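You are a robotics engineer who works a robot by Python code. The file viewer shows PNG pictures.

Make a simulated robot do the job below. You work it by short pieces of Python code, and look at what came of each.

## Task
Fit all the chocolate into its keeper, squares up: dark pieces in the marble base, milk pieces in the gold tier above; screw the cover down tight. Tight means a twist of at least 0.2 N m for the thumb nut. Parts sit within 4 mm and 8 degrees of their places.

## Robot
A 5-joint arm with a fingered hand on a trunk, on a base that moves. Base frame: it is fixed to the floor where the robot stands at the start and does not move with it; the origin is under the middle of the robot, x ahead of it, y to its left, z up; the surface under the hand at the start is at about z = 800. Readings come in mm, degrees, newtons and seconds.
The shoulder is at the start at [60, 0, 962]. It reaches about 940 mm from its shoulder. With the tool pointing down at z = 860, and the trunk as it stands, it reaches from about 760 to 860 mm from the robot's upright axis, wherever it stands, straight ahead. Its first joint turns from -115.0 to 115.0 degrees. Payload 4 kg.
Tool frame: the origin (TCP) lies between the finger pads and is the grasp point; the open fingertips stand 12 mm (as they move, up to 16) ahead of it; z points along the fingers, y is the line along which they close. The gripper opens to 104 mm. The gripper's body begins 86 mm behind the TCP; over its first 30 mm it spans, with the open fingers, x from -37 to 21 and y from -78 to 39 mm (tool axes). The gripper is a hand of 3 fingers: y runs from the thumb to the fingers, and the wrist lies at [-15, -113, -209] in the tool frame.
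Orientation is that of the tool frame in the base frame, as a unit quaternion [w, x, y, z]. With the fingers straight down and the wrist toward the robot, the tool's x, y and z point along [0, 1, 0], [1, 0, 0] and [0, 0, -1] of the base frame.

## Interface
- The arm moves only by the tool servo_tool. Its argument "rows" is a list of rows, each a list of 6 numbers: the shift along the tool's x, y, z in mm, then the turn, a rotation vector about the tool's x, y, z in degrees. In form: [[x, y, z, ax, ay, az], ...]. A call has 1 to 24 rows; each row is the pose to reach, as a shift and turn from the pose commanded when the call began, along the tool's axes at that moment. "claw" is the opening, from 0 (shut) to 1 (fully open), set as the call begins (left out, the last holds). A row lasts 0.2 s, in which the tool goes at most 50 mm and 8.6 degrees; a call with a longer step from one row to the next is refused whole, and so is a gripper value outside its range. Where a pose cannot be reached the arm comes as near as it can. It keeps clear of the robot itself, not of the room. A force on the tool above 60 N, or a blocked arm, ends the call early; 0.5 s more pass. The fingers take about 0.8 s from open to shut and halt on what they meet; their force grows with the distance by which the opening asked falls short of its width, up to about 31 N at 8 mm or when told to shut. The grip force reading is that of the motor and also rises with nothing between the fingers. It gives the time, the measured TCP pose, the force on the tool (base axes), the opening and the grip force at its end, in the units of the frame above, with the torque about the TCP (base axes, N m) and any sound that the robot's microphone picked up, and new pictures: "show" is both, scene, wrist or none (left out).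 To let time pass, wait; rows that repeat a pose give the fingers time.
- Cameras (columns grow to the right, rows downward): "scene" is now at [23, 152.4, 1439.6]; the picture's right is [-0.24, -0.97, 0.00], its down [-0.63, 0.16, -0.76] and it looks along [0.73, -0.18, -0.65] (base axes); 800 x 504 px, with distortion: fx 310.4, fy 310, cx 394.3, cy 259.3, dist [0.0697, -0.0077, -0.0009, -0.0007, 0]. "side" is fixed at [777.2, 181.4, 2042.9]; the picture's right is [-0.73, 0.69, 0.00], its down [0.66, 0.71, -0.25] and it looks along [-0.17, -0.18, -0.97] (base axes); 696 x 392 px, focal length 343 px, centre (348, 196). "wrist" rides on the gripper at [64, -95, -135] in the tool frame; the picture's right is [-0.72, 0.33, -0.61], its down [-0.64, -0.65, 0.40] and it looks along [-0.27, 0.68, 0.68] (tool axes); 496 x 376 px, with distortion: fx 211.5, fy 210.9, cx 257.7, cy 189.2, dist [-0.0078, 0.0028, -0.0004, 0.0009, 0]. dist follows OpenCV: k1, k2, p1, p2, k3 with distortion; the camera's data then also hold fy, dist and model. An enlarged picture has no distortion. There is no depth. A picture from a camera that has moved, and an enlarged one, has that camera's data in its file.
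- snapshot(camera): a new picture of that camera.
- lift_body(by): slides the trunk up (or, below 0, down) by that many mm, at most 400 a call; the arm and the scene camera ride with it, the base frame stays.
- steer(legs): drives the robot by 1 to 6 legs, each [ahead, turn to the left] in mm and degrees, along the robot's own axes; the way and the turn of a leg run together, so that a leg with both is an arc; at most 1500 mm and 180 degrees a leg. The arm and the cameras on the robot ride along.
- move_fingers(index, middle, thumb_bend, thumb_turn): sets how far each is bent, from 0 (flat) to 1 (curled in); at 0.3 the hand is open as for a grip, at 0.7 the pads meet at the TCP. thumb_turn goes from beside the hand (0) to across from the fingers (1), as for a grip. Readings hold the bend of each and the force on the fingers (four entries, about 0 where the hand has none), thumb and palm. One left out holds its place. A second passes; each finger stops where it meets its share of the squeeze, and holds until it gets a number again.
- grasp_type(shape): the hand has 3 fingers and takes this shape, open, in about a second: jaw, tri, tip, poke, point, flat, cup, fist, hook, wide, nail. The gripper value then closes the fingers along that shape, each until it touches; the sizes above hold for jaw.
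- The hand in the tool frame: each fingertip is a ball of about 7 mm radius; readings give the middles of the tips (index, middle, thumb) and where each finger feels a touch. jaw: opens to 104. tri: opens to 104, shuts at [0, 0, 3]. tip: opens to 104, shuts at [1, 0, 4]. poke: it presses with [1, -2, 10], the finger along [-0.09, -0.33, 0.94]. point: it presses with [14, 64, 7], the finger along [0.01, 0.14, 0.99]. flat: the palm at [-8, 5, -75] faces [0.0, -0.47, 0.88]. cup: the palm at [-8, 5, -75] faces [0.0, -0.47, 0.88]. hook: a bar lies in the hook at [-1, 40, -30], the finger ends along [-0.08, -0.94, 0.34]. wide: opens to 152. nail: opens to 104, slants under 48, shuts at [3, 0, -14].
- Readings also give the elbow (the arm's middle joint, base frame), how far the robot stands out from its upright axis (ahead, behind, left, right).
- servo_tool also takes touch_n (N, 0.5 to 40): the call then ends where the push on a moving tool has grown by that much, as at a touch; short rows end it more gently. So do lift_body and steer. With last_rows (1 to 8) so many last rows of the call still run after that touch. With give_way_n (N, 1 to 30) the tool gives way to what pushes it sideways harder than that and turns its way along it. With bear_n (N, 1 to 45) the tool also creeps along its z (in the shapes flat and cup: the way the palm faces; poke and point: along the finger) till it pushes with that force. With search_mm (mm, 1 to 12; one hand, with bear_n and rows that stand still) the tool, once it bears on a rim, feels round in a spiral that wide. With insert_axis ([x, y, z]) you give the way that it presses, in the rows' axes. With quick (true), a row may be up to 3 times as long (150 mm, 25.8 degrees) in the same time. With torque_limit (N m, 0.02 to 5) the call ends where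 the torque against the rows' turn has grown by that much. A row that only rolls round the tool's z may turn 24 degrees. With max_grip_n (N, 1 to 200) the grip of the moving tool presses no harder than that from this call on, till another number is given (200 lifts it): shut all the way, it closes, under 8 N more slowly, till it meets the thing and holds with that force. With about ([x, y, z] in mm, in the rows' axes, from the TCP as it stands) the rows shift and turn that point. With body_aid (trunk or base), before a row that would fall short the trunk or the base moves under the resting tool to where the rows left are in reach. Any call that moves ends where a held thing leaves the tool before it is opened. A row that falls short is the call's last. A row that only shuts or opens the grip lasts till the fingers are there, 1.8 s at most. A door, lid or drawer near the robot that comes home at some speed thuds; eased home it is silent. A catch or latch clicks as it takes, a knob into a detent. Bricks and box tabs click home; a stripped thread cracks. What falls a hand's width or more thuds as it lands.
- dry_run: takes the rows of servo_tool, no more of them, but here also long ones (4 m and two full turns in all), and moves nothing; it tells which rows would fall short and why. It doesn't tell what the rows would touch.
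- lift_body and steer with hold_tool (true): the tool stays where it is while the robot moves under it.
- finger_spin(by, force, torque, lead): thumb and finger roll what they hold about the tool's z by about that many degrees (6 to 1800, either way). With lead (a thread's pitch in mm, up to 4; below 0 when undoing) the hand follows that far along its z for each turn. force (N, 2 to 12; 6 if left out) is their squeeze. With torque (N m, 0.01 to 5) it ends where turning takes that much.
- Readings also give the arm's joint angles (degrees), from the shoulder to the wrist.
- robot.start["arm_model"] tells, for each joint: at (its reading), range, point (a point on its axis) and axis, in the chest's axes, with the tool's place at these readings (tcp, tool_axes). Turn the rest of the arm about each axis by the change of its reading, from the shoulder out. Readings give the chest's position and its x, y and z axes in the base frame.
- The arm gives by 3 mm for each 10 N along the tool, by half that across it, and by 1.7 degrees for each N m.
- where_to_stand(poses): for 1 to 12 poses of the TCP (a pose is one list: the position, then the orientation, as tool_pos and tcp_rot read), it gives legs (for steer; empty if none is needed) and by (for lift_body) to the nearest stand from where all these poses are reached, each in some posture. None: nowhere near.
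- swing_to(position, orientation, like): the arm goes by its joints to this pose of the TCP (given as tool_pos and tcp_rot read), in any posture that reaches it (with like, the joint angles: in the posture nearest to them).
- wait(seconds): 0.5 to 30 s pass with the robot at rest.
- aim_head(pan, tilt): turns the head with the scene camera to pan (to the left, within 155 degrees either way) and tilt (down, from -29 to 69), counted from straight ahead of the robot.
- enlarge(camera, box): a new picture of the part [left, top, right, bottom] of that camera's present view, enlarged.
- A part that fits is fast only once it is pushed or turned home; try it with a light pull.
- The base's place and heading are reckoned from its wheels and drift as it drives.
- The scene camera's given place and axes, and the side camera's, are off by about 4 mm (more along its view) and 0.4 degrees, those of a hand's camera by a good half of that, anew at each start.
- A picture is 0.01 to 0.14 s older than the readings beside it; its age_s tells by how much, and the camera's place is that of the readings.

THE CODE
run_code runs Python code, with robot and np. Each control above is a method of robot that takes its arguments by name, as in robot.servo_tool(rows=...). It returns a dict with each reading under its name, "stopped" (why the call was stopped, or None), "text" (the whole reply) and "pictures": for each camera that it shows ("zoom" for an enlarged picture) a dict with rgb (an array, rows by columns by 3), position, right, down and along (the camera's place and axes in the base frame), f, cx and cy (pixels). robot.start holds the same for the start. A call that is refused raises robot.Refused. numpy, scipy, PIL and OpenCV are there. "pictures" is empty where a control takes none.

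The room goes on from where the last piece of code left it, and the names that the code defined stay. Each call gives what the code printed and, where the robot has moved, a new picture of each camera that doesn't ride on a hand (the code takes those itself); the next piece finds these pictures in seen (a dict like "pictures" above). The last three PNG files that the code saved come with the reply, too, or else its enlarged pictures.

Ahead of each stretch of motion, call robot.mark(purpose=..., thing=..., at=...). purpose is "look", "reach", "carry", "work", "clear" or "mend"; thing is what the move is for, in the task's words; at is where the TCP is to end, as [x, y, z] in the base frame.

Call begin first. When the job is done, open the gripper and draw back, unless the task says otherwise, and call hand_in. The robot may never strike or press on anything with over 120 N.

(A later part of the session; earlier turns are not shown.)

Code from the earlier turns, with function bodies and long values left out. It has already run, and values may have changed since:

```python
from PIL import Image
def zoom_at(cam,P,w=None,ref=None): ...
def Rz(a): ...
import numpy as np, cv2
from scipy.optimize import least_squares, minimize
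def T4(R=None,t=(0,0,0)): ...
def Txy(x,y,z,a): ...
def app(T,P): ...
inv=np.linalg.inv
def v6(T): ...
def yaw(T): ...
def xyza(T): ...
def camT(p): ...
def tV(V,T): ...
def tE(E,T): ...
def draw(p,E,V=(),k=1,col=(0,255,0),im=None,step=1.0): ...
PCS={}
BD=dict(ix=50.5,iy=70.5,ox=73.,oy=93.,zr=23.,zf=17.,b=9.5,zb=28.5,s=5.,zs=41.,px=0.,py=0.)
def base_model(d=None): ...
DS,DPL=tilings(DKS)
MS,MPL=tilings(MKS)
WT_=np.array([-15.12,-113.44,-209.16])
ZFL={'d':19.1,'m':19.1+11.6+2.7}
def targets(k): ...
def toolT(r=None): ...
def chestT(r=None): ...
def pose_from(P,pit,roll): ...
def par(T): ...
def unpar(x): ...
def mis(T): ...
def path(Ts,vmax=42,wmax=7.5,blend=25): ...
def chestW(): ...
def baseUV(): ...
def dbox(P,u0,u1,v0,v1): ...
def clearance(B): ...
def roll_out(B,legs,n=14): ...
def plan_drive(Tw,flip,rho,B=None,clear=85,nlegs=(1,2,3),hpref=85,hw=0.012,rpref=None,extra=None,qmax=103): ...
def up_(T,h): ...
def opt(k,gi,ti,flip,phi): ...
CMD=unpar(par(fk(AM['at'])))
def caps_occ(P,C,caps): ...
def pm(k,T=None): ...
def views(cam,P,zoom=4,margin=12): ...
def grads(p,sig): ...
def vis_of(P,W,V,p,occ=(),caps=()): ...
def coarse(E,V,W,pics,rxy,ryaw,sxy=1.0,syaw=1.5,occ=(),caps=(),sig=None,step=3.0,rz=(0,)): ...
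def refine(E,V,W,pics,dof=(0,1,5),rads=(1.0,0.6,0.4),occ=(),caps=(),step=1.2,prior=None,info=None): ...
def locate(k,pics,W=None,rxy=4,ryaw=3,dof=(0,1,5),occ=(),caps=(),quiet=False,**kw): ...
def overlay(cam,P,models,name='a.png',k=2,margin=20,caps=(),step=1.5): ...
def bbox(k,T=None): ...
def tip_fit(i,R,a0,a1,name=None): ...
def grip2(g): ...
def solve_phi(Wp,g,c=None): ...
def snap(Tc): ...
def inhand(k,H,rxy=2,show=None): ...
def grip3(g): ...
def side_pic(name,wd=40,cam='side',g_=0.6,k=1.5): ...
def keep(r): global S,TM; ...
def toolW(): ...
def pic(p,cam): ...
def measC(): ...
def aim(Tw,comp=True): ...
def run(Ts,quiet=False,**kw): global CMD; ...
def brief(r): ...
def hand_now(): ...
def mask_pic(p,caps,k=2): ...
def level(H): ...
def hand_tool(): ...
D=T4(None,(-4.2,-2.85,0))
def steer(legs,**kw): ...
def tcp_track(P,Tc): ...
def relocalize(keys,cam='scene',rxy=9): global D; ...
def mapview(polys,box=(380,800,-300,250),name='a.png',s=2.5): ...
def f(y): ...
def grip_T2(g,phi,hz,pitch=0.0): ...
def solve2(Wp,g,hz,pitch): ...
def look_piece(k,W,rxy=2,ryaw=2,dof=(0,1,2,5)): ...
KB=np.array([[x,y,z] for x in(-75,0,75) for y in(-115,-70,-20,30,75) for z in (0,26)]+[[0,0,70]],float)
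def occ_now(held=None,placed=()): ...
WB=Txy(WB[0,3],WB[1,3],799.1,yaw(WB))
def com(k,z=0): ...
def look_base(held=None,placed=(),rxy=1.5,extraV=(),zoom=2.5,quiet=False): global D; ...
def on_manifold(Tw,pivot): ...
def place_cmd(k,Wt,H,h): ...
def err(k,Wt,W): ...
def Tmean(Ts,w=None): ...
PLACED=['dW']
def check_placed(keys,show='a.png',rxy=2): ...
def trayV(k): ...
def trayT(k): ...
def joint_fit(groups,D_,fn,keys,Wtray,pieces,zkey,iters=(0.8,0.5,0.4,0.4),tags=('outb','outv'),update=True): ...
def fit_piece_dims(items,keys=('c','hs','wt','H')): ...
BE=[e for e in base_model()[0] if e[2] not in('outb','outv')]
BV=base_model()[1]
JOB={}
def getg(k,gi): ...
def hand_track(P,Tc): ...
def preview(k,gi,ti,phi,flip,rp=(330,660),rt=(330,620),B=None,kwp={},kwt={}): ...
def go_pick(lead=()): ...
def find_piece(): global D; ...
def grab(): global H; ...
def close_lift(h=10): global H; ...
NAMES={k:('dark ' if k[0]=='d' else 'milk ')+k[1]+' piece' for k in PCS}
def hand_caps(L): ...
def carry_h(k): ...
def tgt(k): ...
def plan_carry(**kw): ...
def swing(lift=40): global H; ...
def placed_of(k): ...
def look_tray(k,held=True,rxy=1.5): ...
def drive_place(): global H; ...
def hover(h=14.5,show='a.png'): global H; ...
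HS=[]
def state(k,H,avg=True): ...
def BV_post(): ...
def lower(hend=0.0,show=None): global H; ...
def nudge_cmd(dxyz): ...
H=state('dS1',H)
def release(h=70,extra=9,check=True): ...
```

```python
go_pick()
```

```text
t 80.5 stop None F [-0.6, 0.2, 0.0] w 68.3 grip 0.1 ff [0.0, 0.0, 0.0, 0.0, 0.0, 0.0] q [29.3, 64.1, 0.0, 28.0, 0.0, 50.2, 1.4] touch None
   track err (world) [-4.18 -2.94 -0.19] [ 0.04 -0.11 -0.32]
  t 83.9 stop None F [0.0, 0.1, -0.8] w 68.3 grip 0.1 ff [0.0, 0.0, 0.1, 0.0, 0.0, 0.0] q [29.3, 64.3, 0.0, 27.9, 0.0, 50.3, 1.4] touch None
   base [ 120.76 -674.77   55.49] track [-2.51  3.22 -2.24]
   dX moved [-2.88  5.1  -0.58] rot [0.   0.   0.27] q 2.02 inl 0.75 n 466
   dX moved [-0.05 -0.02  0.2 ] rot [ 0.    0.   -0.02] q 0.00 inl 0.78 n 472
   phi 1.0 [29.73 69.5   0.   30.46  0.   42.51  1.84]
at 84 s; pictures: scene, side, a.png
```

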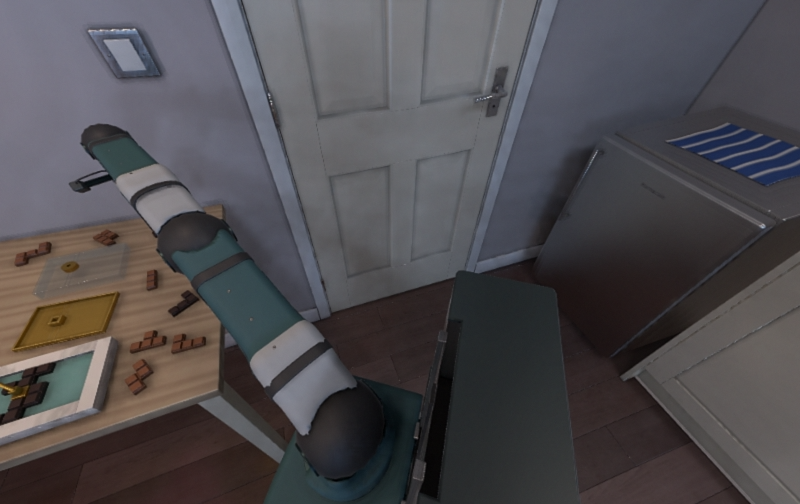

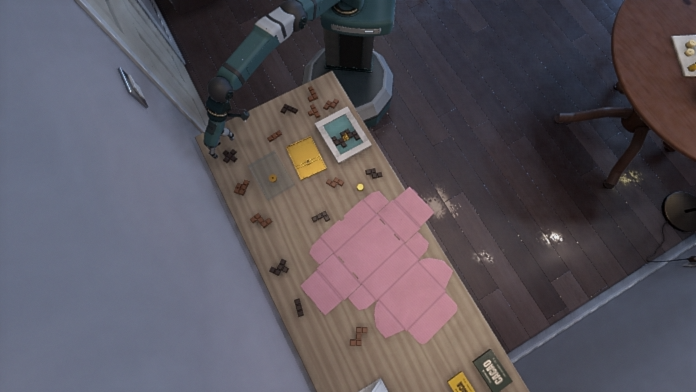

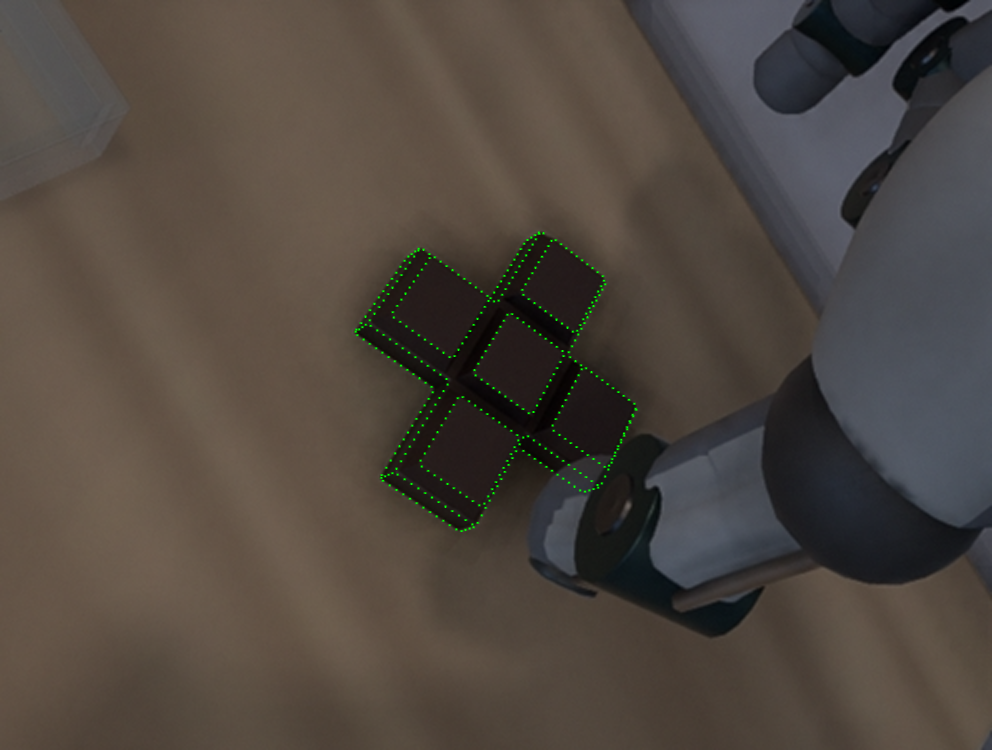

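```python
def close_lift(h=10):
    global H
    k=JOB['k']; HS.clear(); r=run([CMD],claw=0.0,max_grip_n=3); H=state(k,inv(toolW())@JOB['W'])
    Tpl=tgt(k)@inv(H); robot.mark(purpose='carry',thing=NAMES[k],at=[float(a) for a in Tpl[:3,3]]); HS.clear()
    r=run(path([CMD,snap(up_(CMD,h))],vmax=8),claw=0.0,max_grip_n=2,quiet=True); assert not r['stopped'],r['stopped']
    H=state(k,H); print('   tcp over piece bottom %.1f'%inv(H)[2,3],S.get('touch'))
    p=pic(zoom_at('wrist',toolW()[:3,3],170),'wrist'); Image.fromarray(draw(p,*pm(k,toolW()@H),2,im=mask_pic(p,hand_now(),2),step=2)).save('a.png')
grab(); close_lift()
```

```text
t 85.5 stop None F [-0.1, -0.1, 1.0] w 68.3 grip 0.1 ff [0.0, 0.1, 0.0, 0.0, 0.0, 0.0] q [29.6, 66.9, 0.0, 35.7, 0.0, 39.8, 1.6] touch None
   track err (world) [-3.08  1.95 -3.7 ] [-0.06 -0.12 -0.45]
   dX moved [ 1.6   1.24 -1.04] rot [0.   0.   0.22] q 2.01 inl 0.89 n 386
   tcp in piece [-1.58  0.06 12.32] want [-0.68 -0.36 12.6 ]
  t 86.8 stop None F [-0.05, -0.04, 0.42] w 55.6 grip 3.0 ff [2.5, 0.0, 0.1, 0.0, 3.4, 0.0] q [29.6, 66.9, 0.0, 35.6, 0.0, 40.0, 1.6] touch [[0.0, 29.5, 4.2], None, [1.1, -33.4, 4.7]]
   track err (world) [-3.33  2.03 -3.42] [ 0.01 -0.12 -0.45]
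   t 86.8 com in tool [-0.43 -0.29  5.69] rot [ 0.05  0.18 -0.04] z 799.7 inl 0.88/555 w 55.6 F 3.0 2.5 3.4
   t 87.8 com in tool [-0.73  0.15  6.18] rot [-0.35 -0.27 -0.  ] z 808.9 inl 0.85/518 w 56.3 F 2.2 2.0 2.1
   tcp over piece bottom 13.2 [[-0.2, 29.3, 3.2], None, [-1.3, -30.6, 3.8]]
at 88 s; pictures: scene, side, a.png
```

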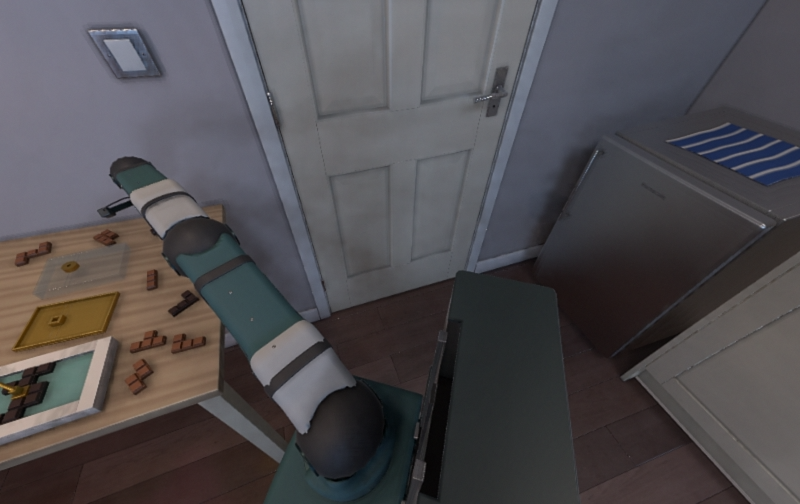

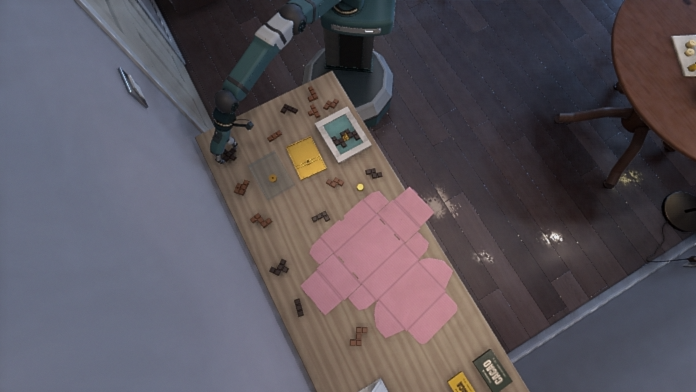

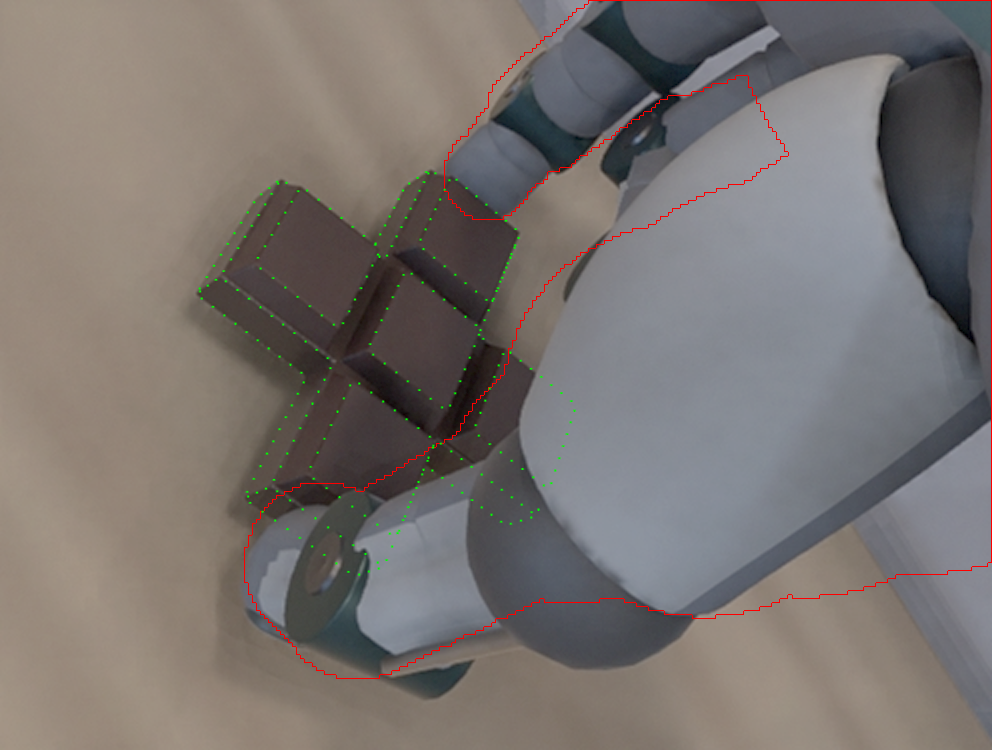

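```python
def hand_tool():
    y=(S['width']+15)/2
    i=np.array([0.5,y,3.8]); t=np.array([0,-y,2.7]); kn=-0.6*y-19
    return [(i,i+[0,8,-8],7.5),(i+[0,9,-10],(3,0.5*y+27,-38),9.5),((3,0.5*y+27,-38),(6,30,-75),12),
       (t,t+[0,-6,-13],9.3),(t+[0,-6,-14],(-1,kn,-41),9.5),((-1,kn,-41),(-1,kn,-42),12),((-1,-0.4*y-20,-58),(-2,-28,-80),18),
       ((-8,25,-85),(-12,-50,-150),30),((-12,-50,-150),(-15,-113,-209),45)]
plan_carry(nlegs=(2,),hw=0.03,hpref=90); H0=H; swing()
```

```text
legs [[-105.1, 55.64], [547.0, -15.91]] end [ -12. -249.   95.] rho 374 q1 92 az 3.0 clear 70 cost 6.6
[[560.0, -910.0], [593.0, -808.0], [597.0, -702.0], [572.0, -598.0], [531.0, -494.0], [502.0, -380.0], [481.0, -264.0], [471.0, -147.0]] [ 802.6   -28.58 -138.42  142.42    1.84] [489.5  -90.38 -67.76 142.51   2.14] [ 92.3    6.22   0.   122.6    0.    13.69   2.14]
  t 93.5 stop None F [-0.1, 1.2, -0.2] w 56.4 grip 1.9 ff [2.0, 0.1, 0.1, 0.1, 1.9, 0.0] q [92.6, 6.1, 0.0, 122.9, 0.0, 13.2, 1.6] touch [[-0.8, 29.4, 4.3], None, [-0.9, -29.6, 3.7]]
   track err (world) [-0.76 -4.76 -1.85] [-0.29 -0.28 -0.12]
   t 93.5 com in tool [-0.79 -0.02  6.1 ] rot [0.15 0.05 0.06] z 881.5 inl 0.82/582 w 56.4 F 1.9 2.0 1.9
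at 94 s; pictures: scene, side, 588_zoom.png, 589_zoom.png, 590_zoom.png
```

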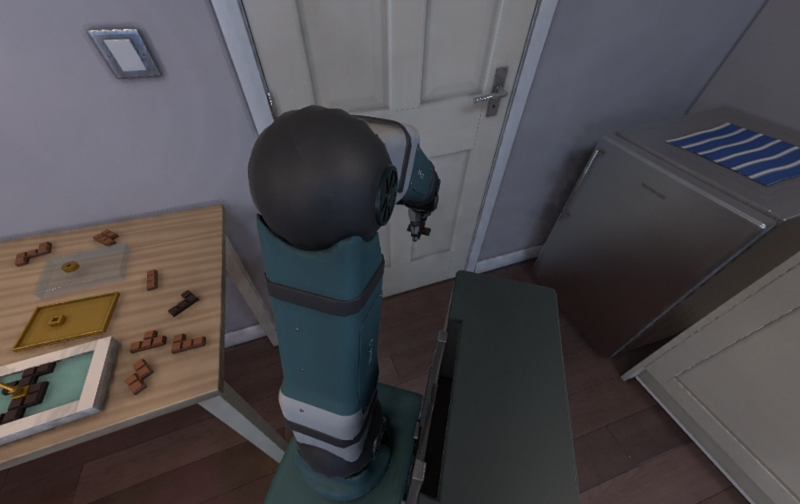

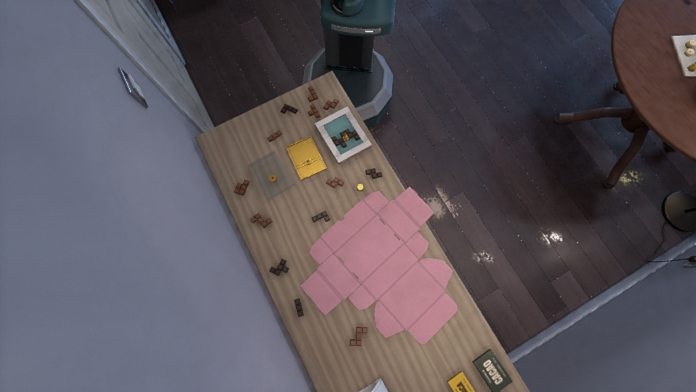

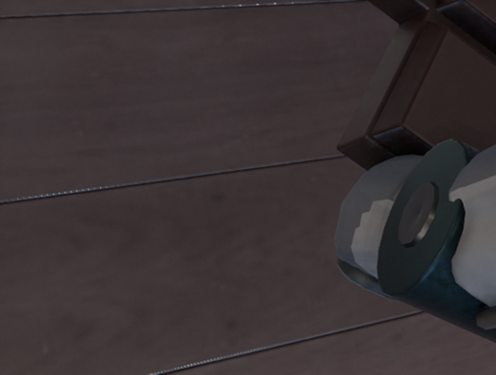

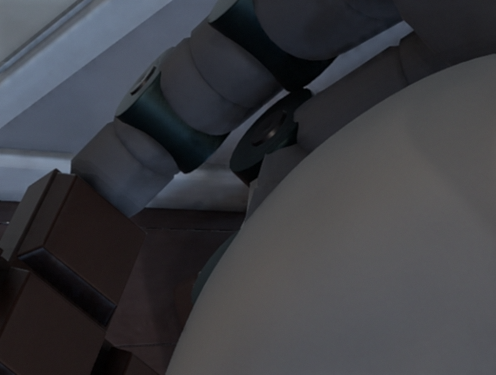

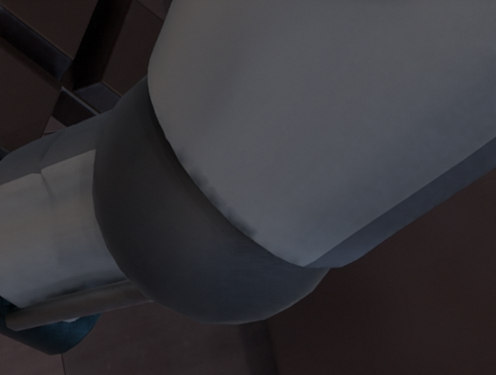

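```python
from scipy.optimize import linprog
def best_spot(k,weights={},quiet=False):
    sol=DS[0] if k[0]=='d' else MS[0]; own={c:kk for kk,s in sol.items() for c in s}; free=[kk for kk in sol if kk not in PLACED or kk==k]; Wtr=trayT(k)
    cm={kk:np.mean(list(s),0)*20. for kk,s in sol.items()}; off={}
    for kk in sol:
        if kk not in free:
            T=inv(Wtr)@PCS[kk]['T']; off[kk]=np.r_[app(T,com(kk))[:2]-cm[kk],np.radians((yaw(T)+45)%90-45)]
    A=[];b=[];lab=[]; n=3*len(free)+1
    for c,kk in own.items():
        for d in((1,0),(-1,0),(0,1),(0,-1)):
            o=own.get((c[0]+d[0],c[1]+d[1]))
            if o==kk or kk not in free or (o in free and o<kk): continue
            g0=0.78 if o else (1.0 if (c[0]+d[0],c[1]+d[1])==(0,0) else 0.76)
            for s_ in(-9.6,9.6):
                P=np.array(c)*20.+np.array(d)*10+s_*np.array([-d[1],d[0]]); row=np.zeros(n); g=g0
                J=lambda q:np.array([d[0],d[1],-(P-cm[q])[1]*d[0]+(P-cm[q])[0]*d[1]])
                i=3*free.index(kk); row[i:i+3]+=J(kk)
                if o in free: i=3*free.index(o); row[i:i+3]-=J(o)
                elif o: g+=J(o)@off[o]
                row[-1]=max(weights.get(kk,1),weights.get(o,1) if o in free else 0); A.append(row); b.append(g); lab.append((kk,o))
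    A=np.array(A); b=np.array(b); w=A[:,-1]; A=A[:,:-1]; sc_=np.tile([1,1,1/30],len(free))
    s=minimize(lambda x:np.exp(-5*(b-A@(x*sc_))/w).sum()+1e-3*(x@x),np.zeros(n-1),method='BFGS'); x=s.x*sc_; g=b-A@x
    i=3*free.index(k); mine={}
    for l,v in zip(lab,g):
        if k in l: o=l[0] if l[1]==k else l[1]; mine[o]=min(mine.get(o,9),round(v,2))
    if not quiet: print('   spot',x[i:i+2],np.degrees(x[i+2]).round(2),'gaps',{a:float(v) for a,v in mine.items()},'least later %.2f'%g.min())
    c=np.r_[cm[k],0]; return Wtr@T4(None,c+np.r_[x[i:i+2],0])@T4(Rz(np.degrees(x[i+2])))@T4(None,-c)@targets(k)[JOB['ti']]
def drive_place():
    global H
    k=JOB['k']; b=JOB['place']; Tpl=tgt(k)@inv(H); m=mis(inv(b['C'])@Tpl)
    if abs(m)>0.45: print('replan',m); plan_carry()
    r=steer(JOB['place']['legs']); assert not r['stopped']; H=state(k,H); look_tray(k,rxy=8)
    if placed_of(k): check_placed(placed_of(k),show=None,rxy=0,held=(k,H))
    JOB['Wt']=best_spot(k,WGT); print('   lean needed %.2f'%place_cmd(k,JOB['Wt'],H,14)[1],'err',err(k,JOB['Wt'],toolW()@H))
OBS={}
def check_placed(keys,show='a.png',rxy=2,held=None,cam='wrist',fresh=()):
    allb=np.vstack([bbox(k) for k in keys]); p0,ps=views(cam,allb,4 if cam=='wrist' else 6); caps=hand_now()
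    for k in keys:
        occ=[v for kk in PLACED if kk!=k and kk[0]==k[0] for v in pm(kk,PCS[kk]['T'])[1]]+trayV(k)+(pm(held[0],toolW()@held[1])[1] if held else [])
        Wt=min((trayT(k)@T for T in targets(k)),key=lambda T:np.linalg.norm(v6(inv(T)@PCS[k]['T'])))
        W0=PCS[k]['T']; E,V=pm(k); E=[e for e in E if e[2]!='bot']
        try:
            W=W0
            if rxy: W,q=coarse(E,V,W0,ps,rxy,2,0.5,1.0,occ,caps)
            inf={}; W=refine(E,V,W,ps,(0,1,5),(.8,.5,.3),occ,caps,step=0.9,info=inf); inf6={}; W6=refine(E,V,W,ps,(0,1,2,3,4,5),(.8,.5,.3),occ,caps,step=0.9,info=inf6)
        except Exception as e: print('  ',k,'not seen'); continue
        print('  ',k,'err',err(k,Wt,W)[[0,1,5]],'inl %.2f n %d'%(inf['inl'],inf['n']),'| free',err(k,Wt,W6),'inl %.2f'%inf6['inl'])
        if inf['inl']>0.5 and inf['n']>120:
            C=T4(None,com(k)); far=np.linalg.norm(app(W,com(k))-app(W0,com(k)))>0.4 or k in fresh
            PCS[k]['T']=W if far else Tmean([W0@C,W@C])@inv(C)
    if show: overlay(cam,app(WB,KB*[.75,.8,1]),[(*pm(k,PCS[k]['T']),(0,255,0)) for k in keys],show,k=3 if cam=='wrist' else 2,margin=0,step=2)
WGT={'dF':1.35,'dL1':1.35}
drive_place(); hover()
```

```text
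t 99.0 stop None F [-0.5, -0.2, -0.8] w 55.9 grip 1.9 ff [1.9, 0.0, 0.0, 0.0, 1.7, 0.0] q [92.7, 6.1, 0.0, 122.9, 0.0, 13.3, 1.5] touch [[0.1, 29.0, 4.7], None, [-0.6, -29.8, 4.2]]
   base [ -13.09 -251.36   95.89] track [-4.94 -4.33  0.85]
   t 99.0 com in tool [-0.8   0.21  6.33] rot [-0.09  0.16 -0.07] z 882.8 inl 0.89/567 w 55.9 F 1.9 1.9 1.7
   base seen off by [ 5.89 -2.44  2.38  0.14] q 2.80 inl 0.58 n 1746
   dW err [ 0.48 -0.6   0.28] inl 0.59 n 620 | free [ 0.49 -0.78 -0.62 -1.61  0.65  0.06] inl 0.73
   dS1 err [-0.55  0.22  0.07] inl 0.82 n 364 | free [-0.38  0.15 -0.29 -0.36 -0.05 -0.08] inl 0.82
   spot [ 0.07 -0.11] 0.21 gaps {'dF': 0.75, 'dL2': 0.67, None: 0.65, 'dS1': 0.23, 'dW': 0.24} least later 0.23
   lean needed -0.04 err [-4.18 -0.73 62.37 -0.33 -0.25  0.36]
  t 100.8 stop None F [0.1, 0.1, -0.9] w 55.9 grip 2.3 ff [1.9, 0.0, 0.1, 0.0, 1.7, 0.1] q [92.5, 12.0, 0.0, 124.7, 0.0, 5.7, 2.1] touch [[-0.1, 28.5, 4.7], None, [-0.5, -30.1, 3.8]]
   track err (world) [ 3.21 -4.76 -0.2 ] [-0.37 -0.28 -0.19]
   t 100.8 com in tool [-0.79  0.11  6.26] rot [ 0.63 -0.04  0.18] z 831.6 inl 0.89/531 w 55.9 F 2.3 1.9 1.7
   base seen off by [-0.93 -0.34 -0.95  0.07] q 0.00 inl 0.64 n 1352
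   err [ 0.28  0.79 14.37  0.38 -0.07  0.13]
at 101 s; pictures: scene, side, a.png
```

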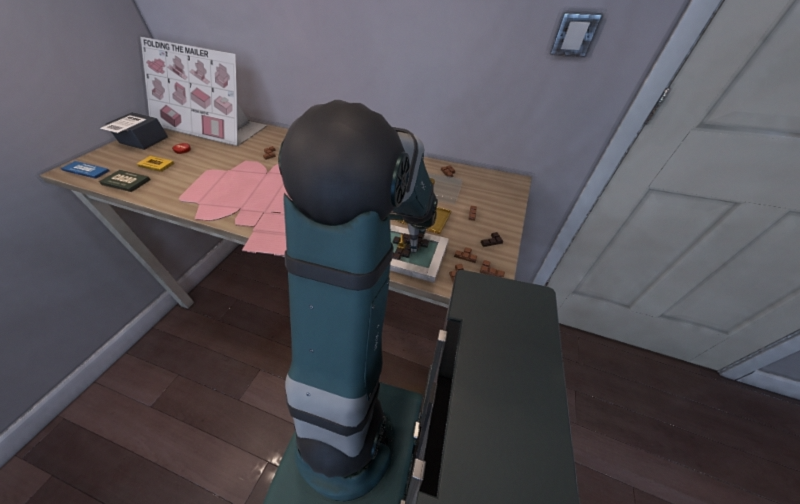

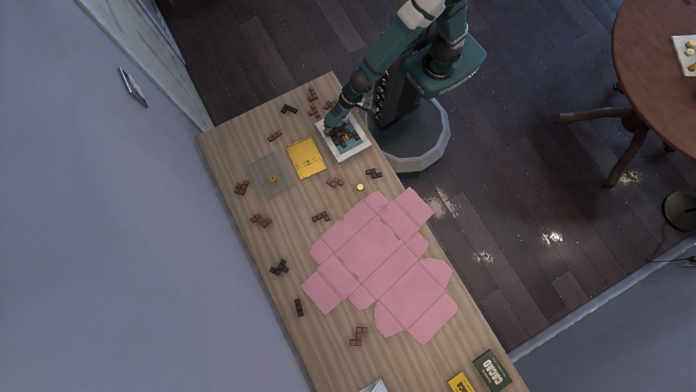

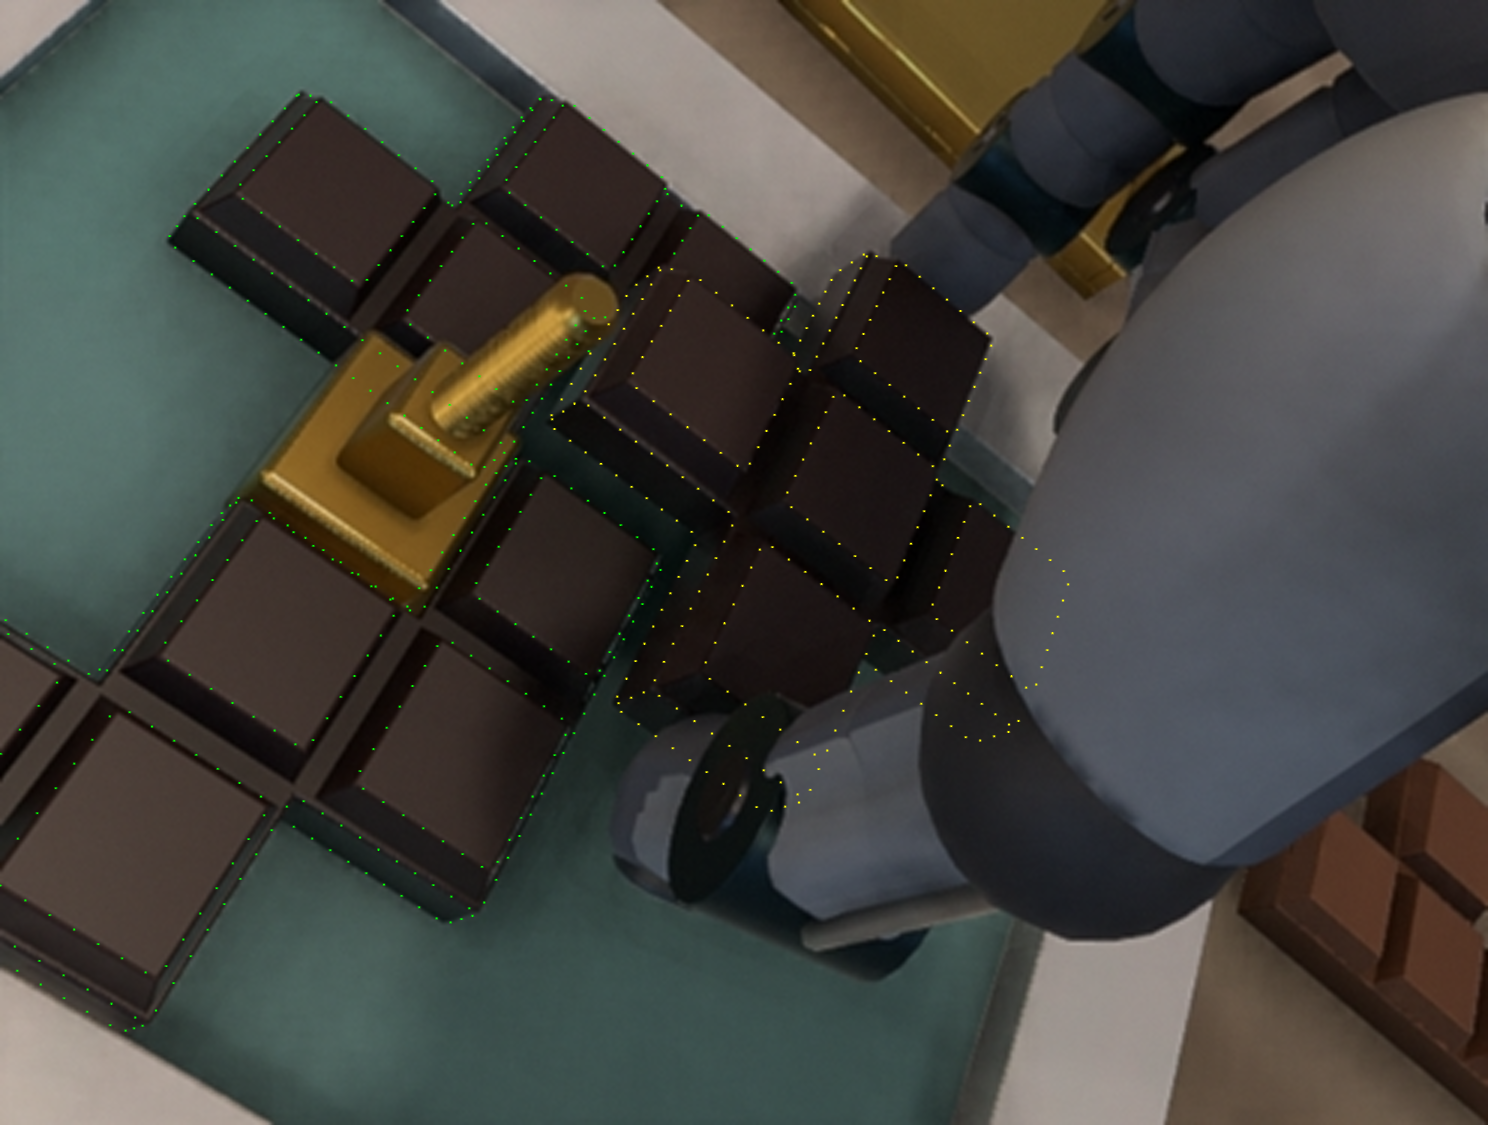

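```python
TILTS=[]
def level_D(P=None):
    global D
    P=WB[:3,3] if P is None else P; p=app(inv(D),P); Dn=Txy(0,0,0,yaw(D)); Dn[:3,3]=P-app(Dn,p); D=Dn
def look_base(held=None,placed=(),rxy=1.5,extraV=(),zoom=3.0,quiet=False):
    global D
    level_D()
    p0,ps=views('wrist',app(WB,KB),zoom); occ=occ_now(held,placed)+list(extraV); caps=hand_now(); W1=WB; inf={}; q=0
    if rxy>2: W1,q=coarse(BE,BV,WB,ps,rxy,2,1.5,1.0,occ,caps,rz=(-2,0,2))
    W1=refine(BE,BV,W1,ps,(0,1,2,5),(2,1),occ,caps)
    W1=refine(BE,BV,W1,ps,(0,1,2,3,4,5),(.8,.5,.3,.3),occ,caps,info=inf,prior=(9,9,9,.15,.15,3))
    tl=v6(inv(WB)@W1)[3:5]; TILTS.append((camT(ps[0])[:3,:3].T@WB[:3,:3],tl))
    if not quiet: print('   base seen off by',xyza(W1)-xyza(WB),'tilt',tl,'q %.2f inl %.2f n %d'%(q,inf['inl'],inf['n']))
    assert inf['inl']>0.45,inf
    D=WB@inv(W1)@D
look_tray('dX'); check_placed(['dW','dS1'],show=None,rxy=0,held=('dX',H)); JOB['Wt']=best_spot('dX',WGT); print(err('dX',JOB['Wt'],toolW()@H))
overlay('wrist',bbox('dW'),[(*pm(kk,PCS[kk]['T']),(0,255,0)) for kk in PLACED]+[(tE(BE,WB),tV(BV,WB),(255,0,0))],'a.png',k=3,margin=15,step=2)
```

```text
base seen off by [ 0.08 -0.04 -0.14  0.01] tilt [-0.09 -0.25] q 0.00 inl 0.75 n 1115
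   dW err [ 0.62 -0.64  0.31] inl 0.58 n 620 | free [ 0.79 -0.83 -0.82 -0.06  0.27  0.49] inl 0.67
   dS1 err [-0.59  0.16 -0.21] inl 0.70 n 299 | free [-0.1   0.15 -0.78 -0.11  0.25 -0.06] inl 0.81
   spot [ 0.07 -0.14] 0.19 gaps {'dF': 0.76, 'dL2': 0.68, None: 0.65, 'dS1': 0.13, 'dW': 0.17} least later 0.13
[ 0.33  0.78 14.36  0.47  0.17  0.13]
at 101 s; pictures: a.png
```

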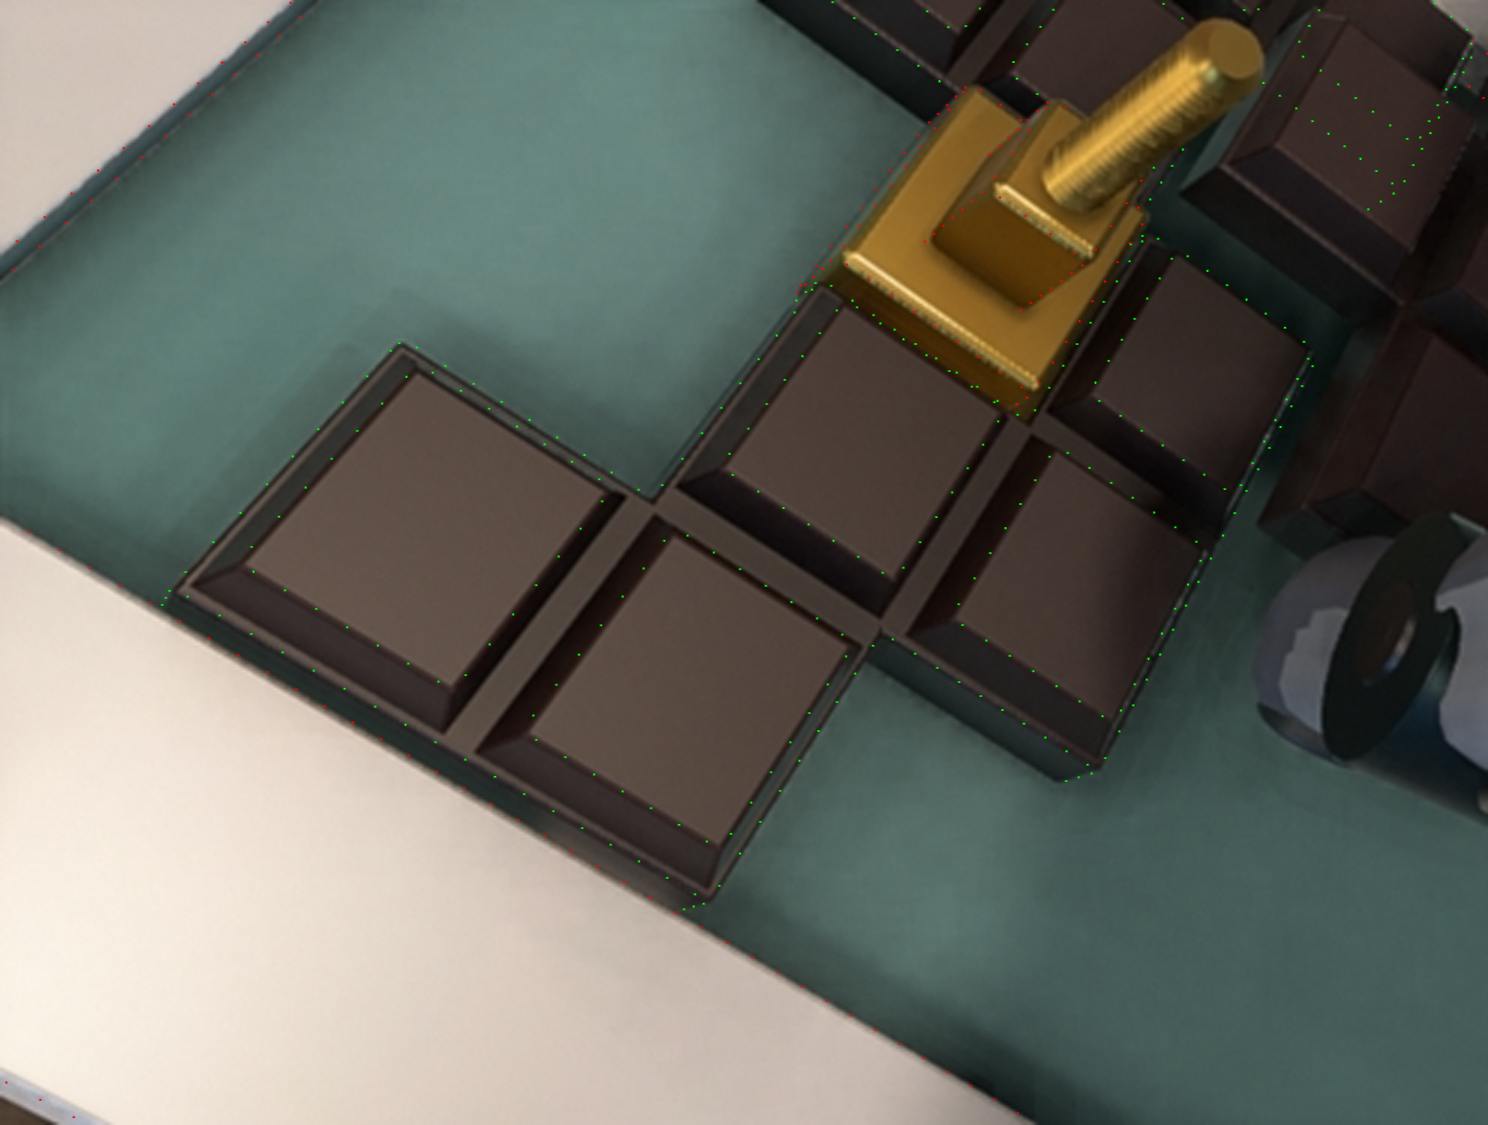

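```python
heldcaps=[(app(toolW()@H,[i*20,j*20,6]),app(toolW()@H,[i*20,j*20,6.1]),14.5) for i,j in PCS['dX']['cells']]
caps=hand_now()+heldcaps
p0,gw=views('wrist',app(WB,KB),4); p0,gs=views('side',app(WB,KB),6); p0,gc=views('scene',app(WB,KB),6)
T_=toolW(); armcaps=[(app(T_,WT_),np.array(S['elbow']),70),(np.array(S['elbow']),app(chestW(),[60,0,0]),70),(app(T_,[64,-95,-135]),app(T_,[0,-80,-160]),22),(app(T_,[-5,30,-60]),app(T_,[-12,-50,-150]),42)]
ks=['ix','iy','ox','oy','zf','b','zb','s','zs']
d,zf,out=joint_fit([(gw,caps)],BD,base_model,ks,WB,['dW','dS1'],'d',iters=(0.8,0.5,0.4,0.3))
d,zf,out=joint_fit([(gw,caps),(gs,caps+armcaps),(gc,caps+armcaps)],BD,base_model,ks,WB,['dW','dS1'],'d',iters=(2.0,1.2,0.8,0.5,0.4,0.3))
```

```text
{'ix': 50.62, 'iy': 70.61, 'ox': 73.11, 'oy': 93.13, 'zf': 19.15, 'b': 9.22, 'zb': 28.98, 's': 4.82, 'zs': 43.61} piece z 18.54 groups [[0.16, -0.13, -0.31, 0.08, 0.18, 0.06]] med 0.029
    dW [ 0.57 -0.64] 0.4
    dS1 [-0.22  0.32] -0.01
{'ix': 50.84, 'iy': 70.55, 'ox': 73.74, 'oy': 93.12, 'zf': 19.36, 'b': 9.54, 'zb': 31.47, 's': 4.83, 'zs': 45.13} piece z 18.97 groups [[-0.02, -0.08, -0.32, 0.18, 0.67, 0.16], [-1.26, -3.38, -5.83, -1.12, -0.75, 0.3], [3.31, 0.56, -5.01, 0.06, 0.16, -0.05]] med 0.058
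    dW [ 0.31 -0.41] 0.3
    dS1 [-0.36  0.28] 0.07
at 101 s; pictures: 648_zoom.png, 649_zoom.png, 651_zoom.png
```

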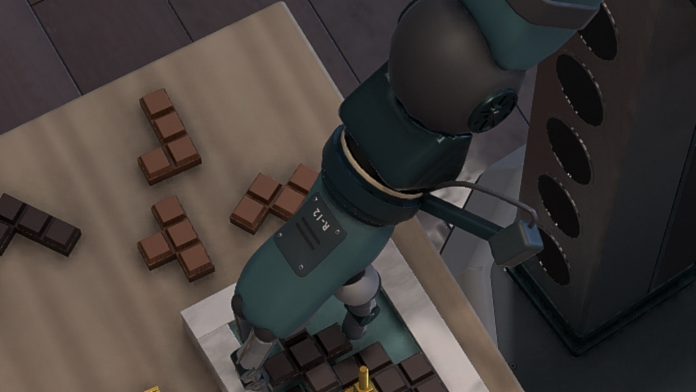

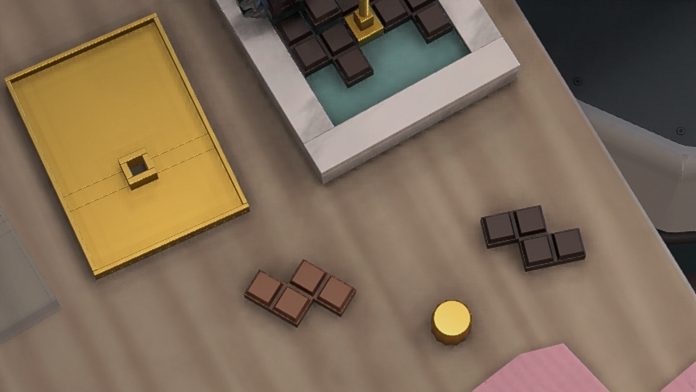

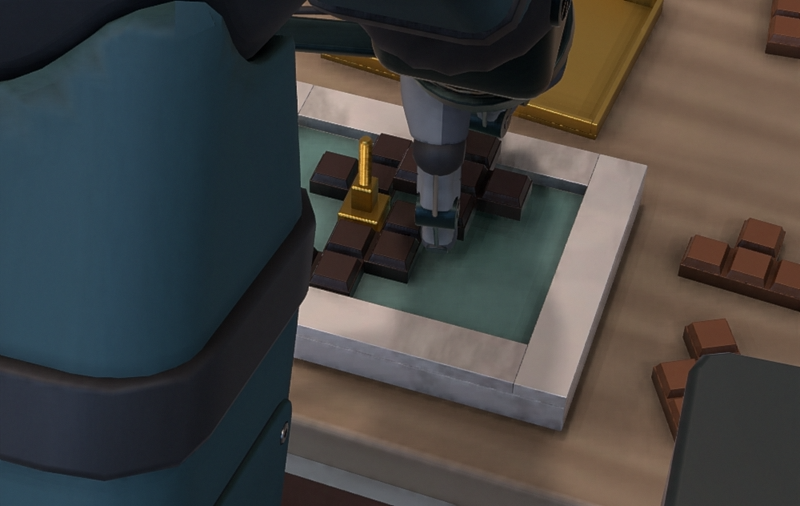

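```python
BD.update(ix=50.6,iy=70.6,ox=73.1,oy=93.1,zf=19.15,b=9.25,zb=29.3,s=4.8,zs=43.7); ZFL['d']=18.55
BE=[e for e in base_model()[0] if e[2] not in('outb','outv')]; BV=base_model()[1]
for k in PLACED: PCS[k]['T'][2,3]=WB[2,3]+ZFL['d']
import inspect
def best_spot(k,weights={},quiet=False):
    sol=DS[0] if k[0]=='d' else MS[0]; own={c:kk for kk,s in sol.items() for c in s}; free=[kk for kk in sol if kk not in PLACED or kk==k]; Wtr=trayT(k)
    cm={kk:np.mean(list(s),0)*20. for kk,s in sol.items()}; off={}
    for kk in sol:
        if kk not in free:
            T=inv(Wtr)@PCS[kk]['T']; off[kk]=np.r_[app(T,com(kk))[:2]-cm[kk],np.radians((yaw(T)+45)%90-45)]
    A=[];b=[];lab=[]; n=3*len(free)+1
    for c,kk in own.items():
        for d in((1,0),(-1,0),(0,1),(0,-1)):
            o=own.get((c[0]+d[0],c[1]+d[1]))
            if o==kk or kk not in free or (o in free and o<kk): continue
            g0=0.78 if o else (0.9 if (c[0]+d[0],c[1]+d[1])==(0,0) else 0.99)
            for s_ in(-9.6,9.6):
                P=np.array(c)*20.+np.array(d)*10+s_*np.array([-d[1],d[0]]); row=np.zeros(n); g=g0
                J=lambda q:np.array([d[0],d[1],-(P-cm[q])[1]*d[0]+(P-cm[q])[0]*d[1]])
                i=3*free.index(kk); row[i:i+3]+=J(kk)
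                if o in free: i=3*free.index(o); row[i:i+3]-=J(o)
                elif o: g+=J(o)@off[o]
                row[-1]=max(weights.get(kk,1),weights.get(o,1) if o in free else 0); A.append(row); b.append(g); lab.append((kk,o))
    A=np.array(A); b=np.array(b); w=A[:,-1]; A=A[:,:-1]; sc_=np.tile([1,1,1/30],len(free))
    s=minimize(lambda x:np.exp(-5*(b-A@(x*sc_))/w).sum()+1e-3*(x@x),np.zeros(n-1),method='BFGS'); x=s.x*sc_; g=b-A@x
    i=3*free.index(k); mine={}
    for l,v in zip(lab,g):
        if k in l: o=l[0] if l[1]==k else l[1]; mine[o]=min(mine.get(o,9),round(v,2))
    if not quiet: print('   spot',x[i:i+2],np.degrees(x[i+2]).round(2),'gaps',{a:float(v) for a,v in mine.items()},'least later %.2f'%g.min())
    c=np.r_[cm[k],0]; return Wtr@T4(None,c+np.r_[x[i:i+2],0])@T4(Rz(np.degrees(x[i+2])))@T4(None,-c)@targets(k)[JOB['ti']]
look_tray('dX'); check_placed(['dW','dS1'],show=None,rxy=0,held=('dX',H),fresh=PLACED); JOB['Wt']=best_spot('dX',WGT); print(err('dX',JOB['Wt'],toolW()@H))
lower(9.0)
```

```text
base seen off by [ 0.12 -0.11 -0.24  0.05] tilt [ 0.01 -0.07] q 0.00 inl 0.88 n 1136
   dW err [ 0.56 -0.65  0.46] inl 0.66 n 624 | free [ 0.58 -0.71 -0.19 -0.26  0.18  0.43] inl 0.67
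   dS1 err [-0.26  0.27 -0.04] inl 0.83 n 295 | free [-0.3   0.23  0.05 -0.22  0.07 -0.12] inl 0.81
   spot [ 0.26 -0.2 ] 0.19 gaps {'dF': 0.84, 'dL2': 0.68, None: 0.69, 'dS1': 0.27, 'dW': 0.24} least later 0.24
[-0.14  0.97 15.22  0.38 -0.    0.08]
  t 102.0 stop None F [0.6, 0.0, -1.0] w 55.9 grip 1.9 ff [1.8, 0.1, 0.1, 0.1, 1.7, 0.0] q [92.7, 12.6, 0.0, 125.1, 0.0, 4.8, 2.0] touch [[0.5, 29.4, 5.5], None, [-1.1, -30.0, 4.9]]
   track err (world) [ 1.26 -4.48  0.59] [-0.33 -0.39 -0.17]
   t 102.0 com in tool [-0.85  0.25  6.47] rot [ 0.55 -0.2   0.19] z 827.2 inl 0.89/511 w 55.9 F 1.9 1.8 1.7
   base seen off by [-1.28  0.61  0.08 -0.05] tilt [-0.07 -0.04] q 0.00 inl 0.88 n 1096
   err [-0.38 -0.42  9.53  0.61 -0.08  0.13]
at 102 s; pictures: scene, side, 675_zoom.png, 676_zoom.png, 677_zoom.png
```

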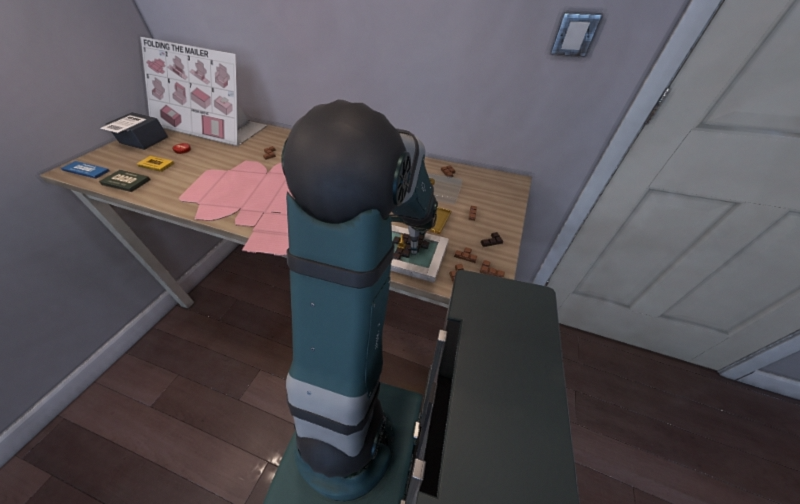

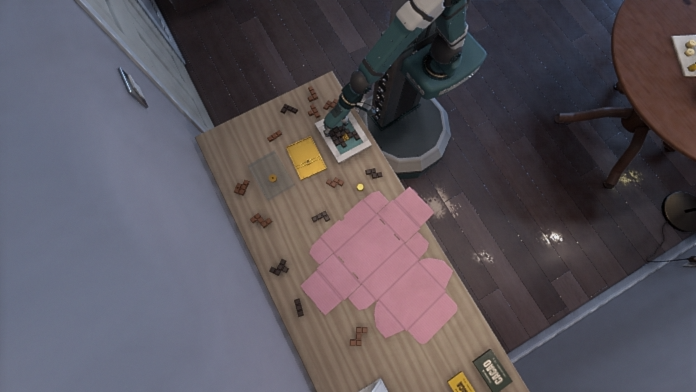

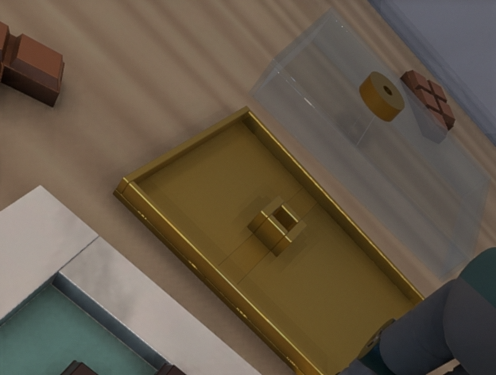

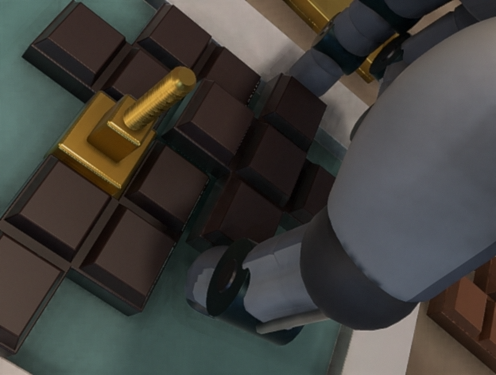

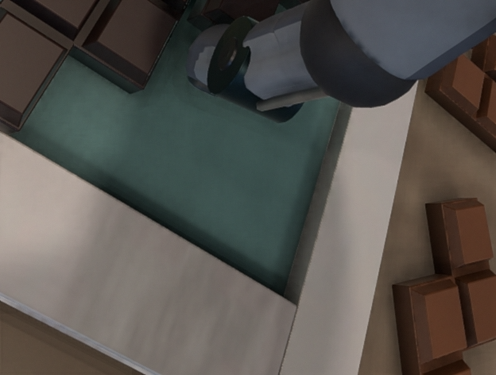

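```python
def shifted(Wt,dx,dy): return T4(None,WB[:3,:3]@[dx,dy,0])@Wt
def wiggle(pts,h):
    global H
    k=JOB['k']; Wt=JOB['Wt']; Ts=[]
    for p in pts: Ts+=[place_cmd(k,shifted(Wt,*p),H,h)[0]]*2
    r=run(Ts); H=state(k,H); look_tray(k); check_placed([x for x in placed_of(k) if x!=k],show=None,rxy=1.5,held=(k,H),fresh=PLACED)
    JOB['Wt']=best_spot(k,WGT); print('   err',err(k,JOB['Wt'],toolW()@H))
wiggle([(-1.7,1.6),(1.3,0.6),(0,0.1)],8.2)
```

```text
t 103.4 stop None F [0.1, 0.3, 1.4] w 55.9 grip 1.8 ff [1.8, 0.0, 0.0, 0.1, 1.9, 0.1] q [92.6, 12.8, 0.0, 125.1, 0.0, 4.6, 2.1] touch [[-0.3, 29.2, 5.0], None, [-1.4, -29.7, 3.9]]
   track err (world) [ 3.12 -4.95  0.4 ] [-0.37 -0.44 -0.33]
   t 103.4 com in tool [-1.01  0.31  6.61] rot [ 0.22 -0.08  0.21] z 825.5 inl 0.86/507 w 55.9 F 1.8 1.8 1.9
   base seen off by [ 1.95 -0.85  0.31 -0.  ] tilt [-0.01  0.02] q 0.00 inl 0.88 n 1057
   dW err [ 0.48 -0.44  0.64] inl 0.68 n 618 | free [ 0.55 -0.47 -0.14 -0.15 -0.15  0.62] inl 0.65
   dS1 err [0.52 0.24 1.08] inl 0.76 n 319 | free [ 0.17  0.17  0.42 -0.47  0.36  0.94] inl 0.81
   spot [ 0.41 -0.13] -0.14 gaps {'dF': 0.91, 'dL2': 0.65, None: 0.56, 'dS1': 0.76, 'dW': 0.45} least later 0.45
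   err [-0.36  0.35  7.71  0.82 -0.16  0.63]
at 103 s; pictures: scene, side, 695_zoom.png, 696_zoom.png, 697_zoom.png
```

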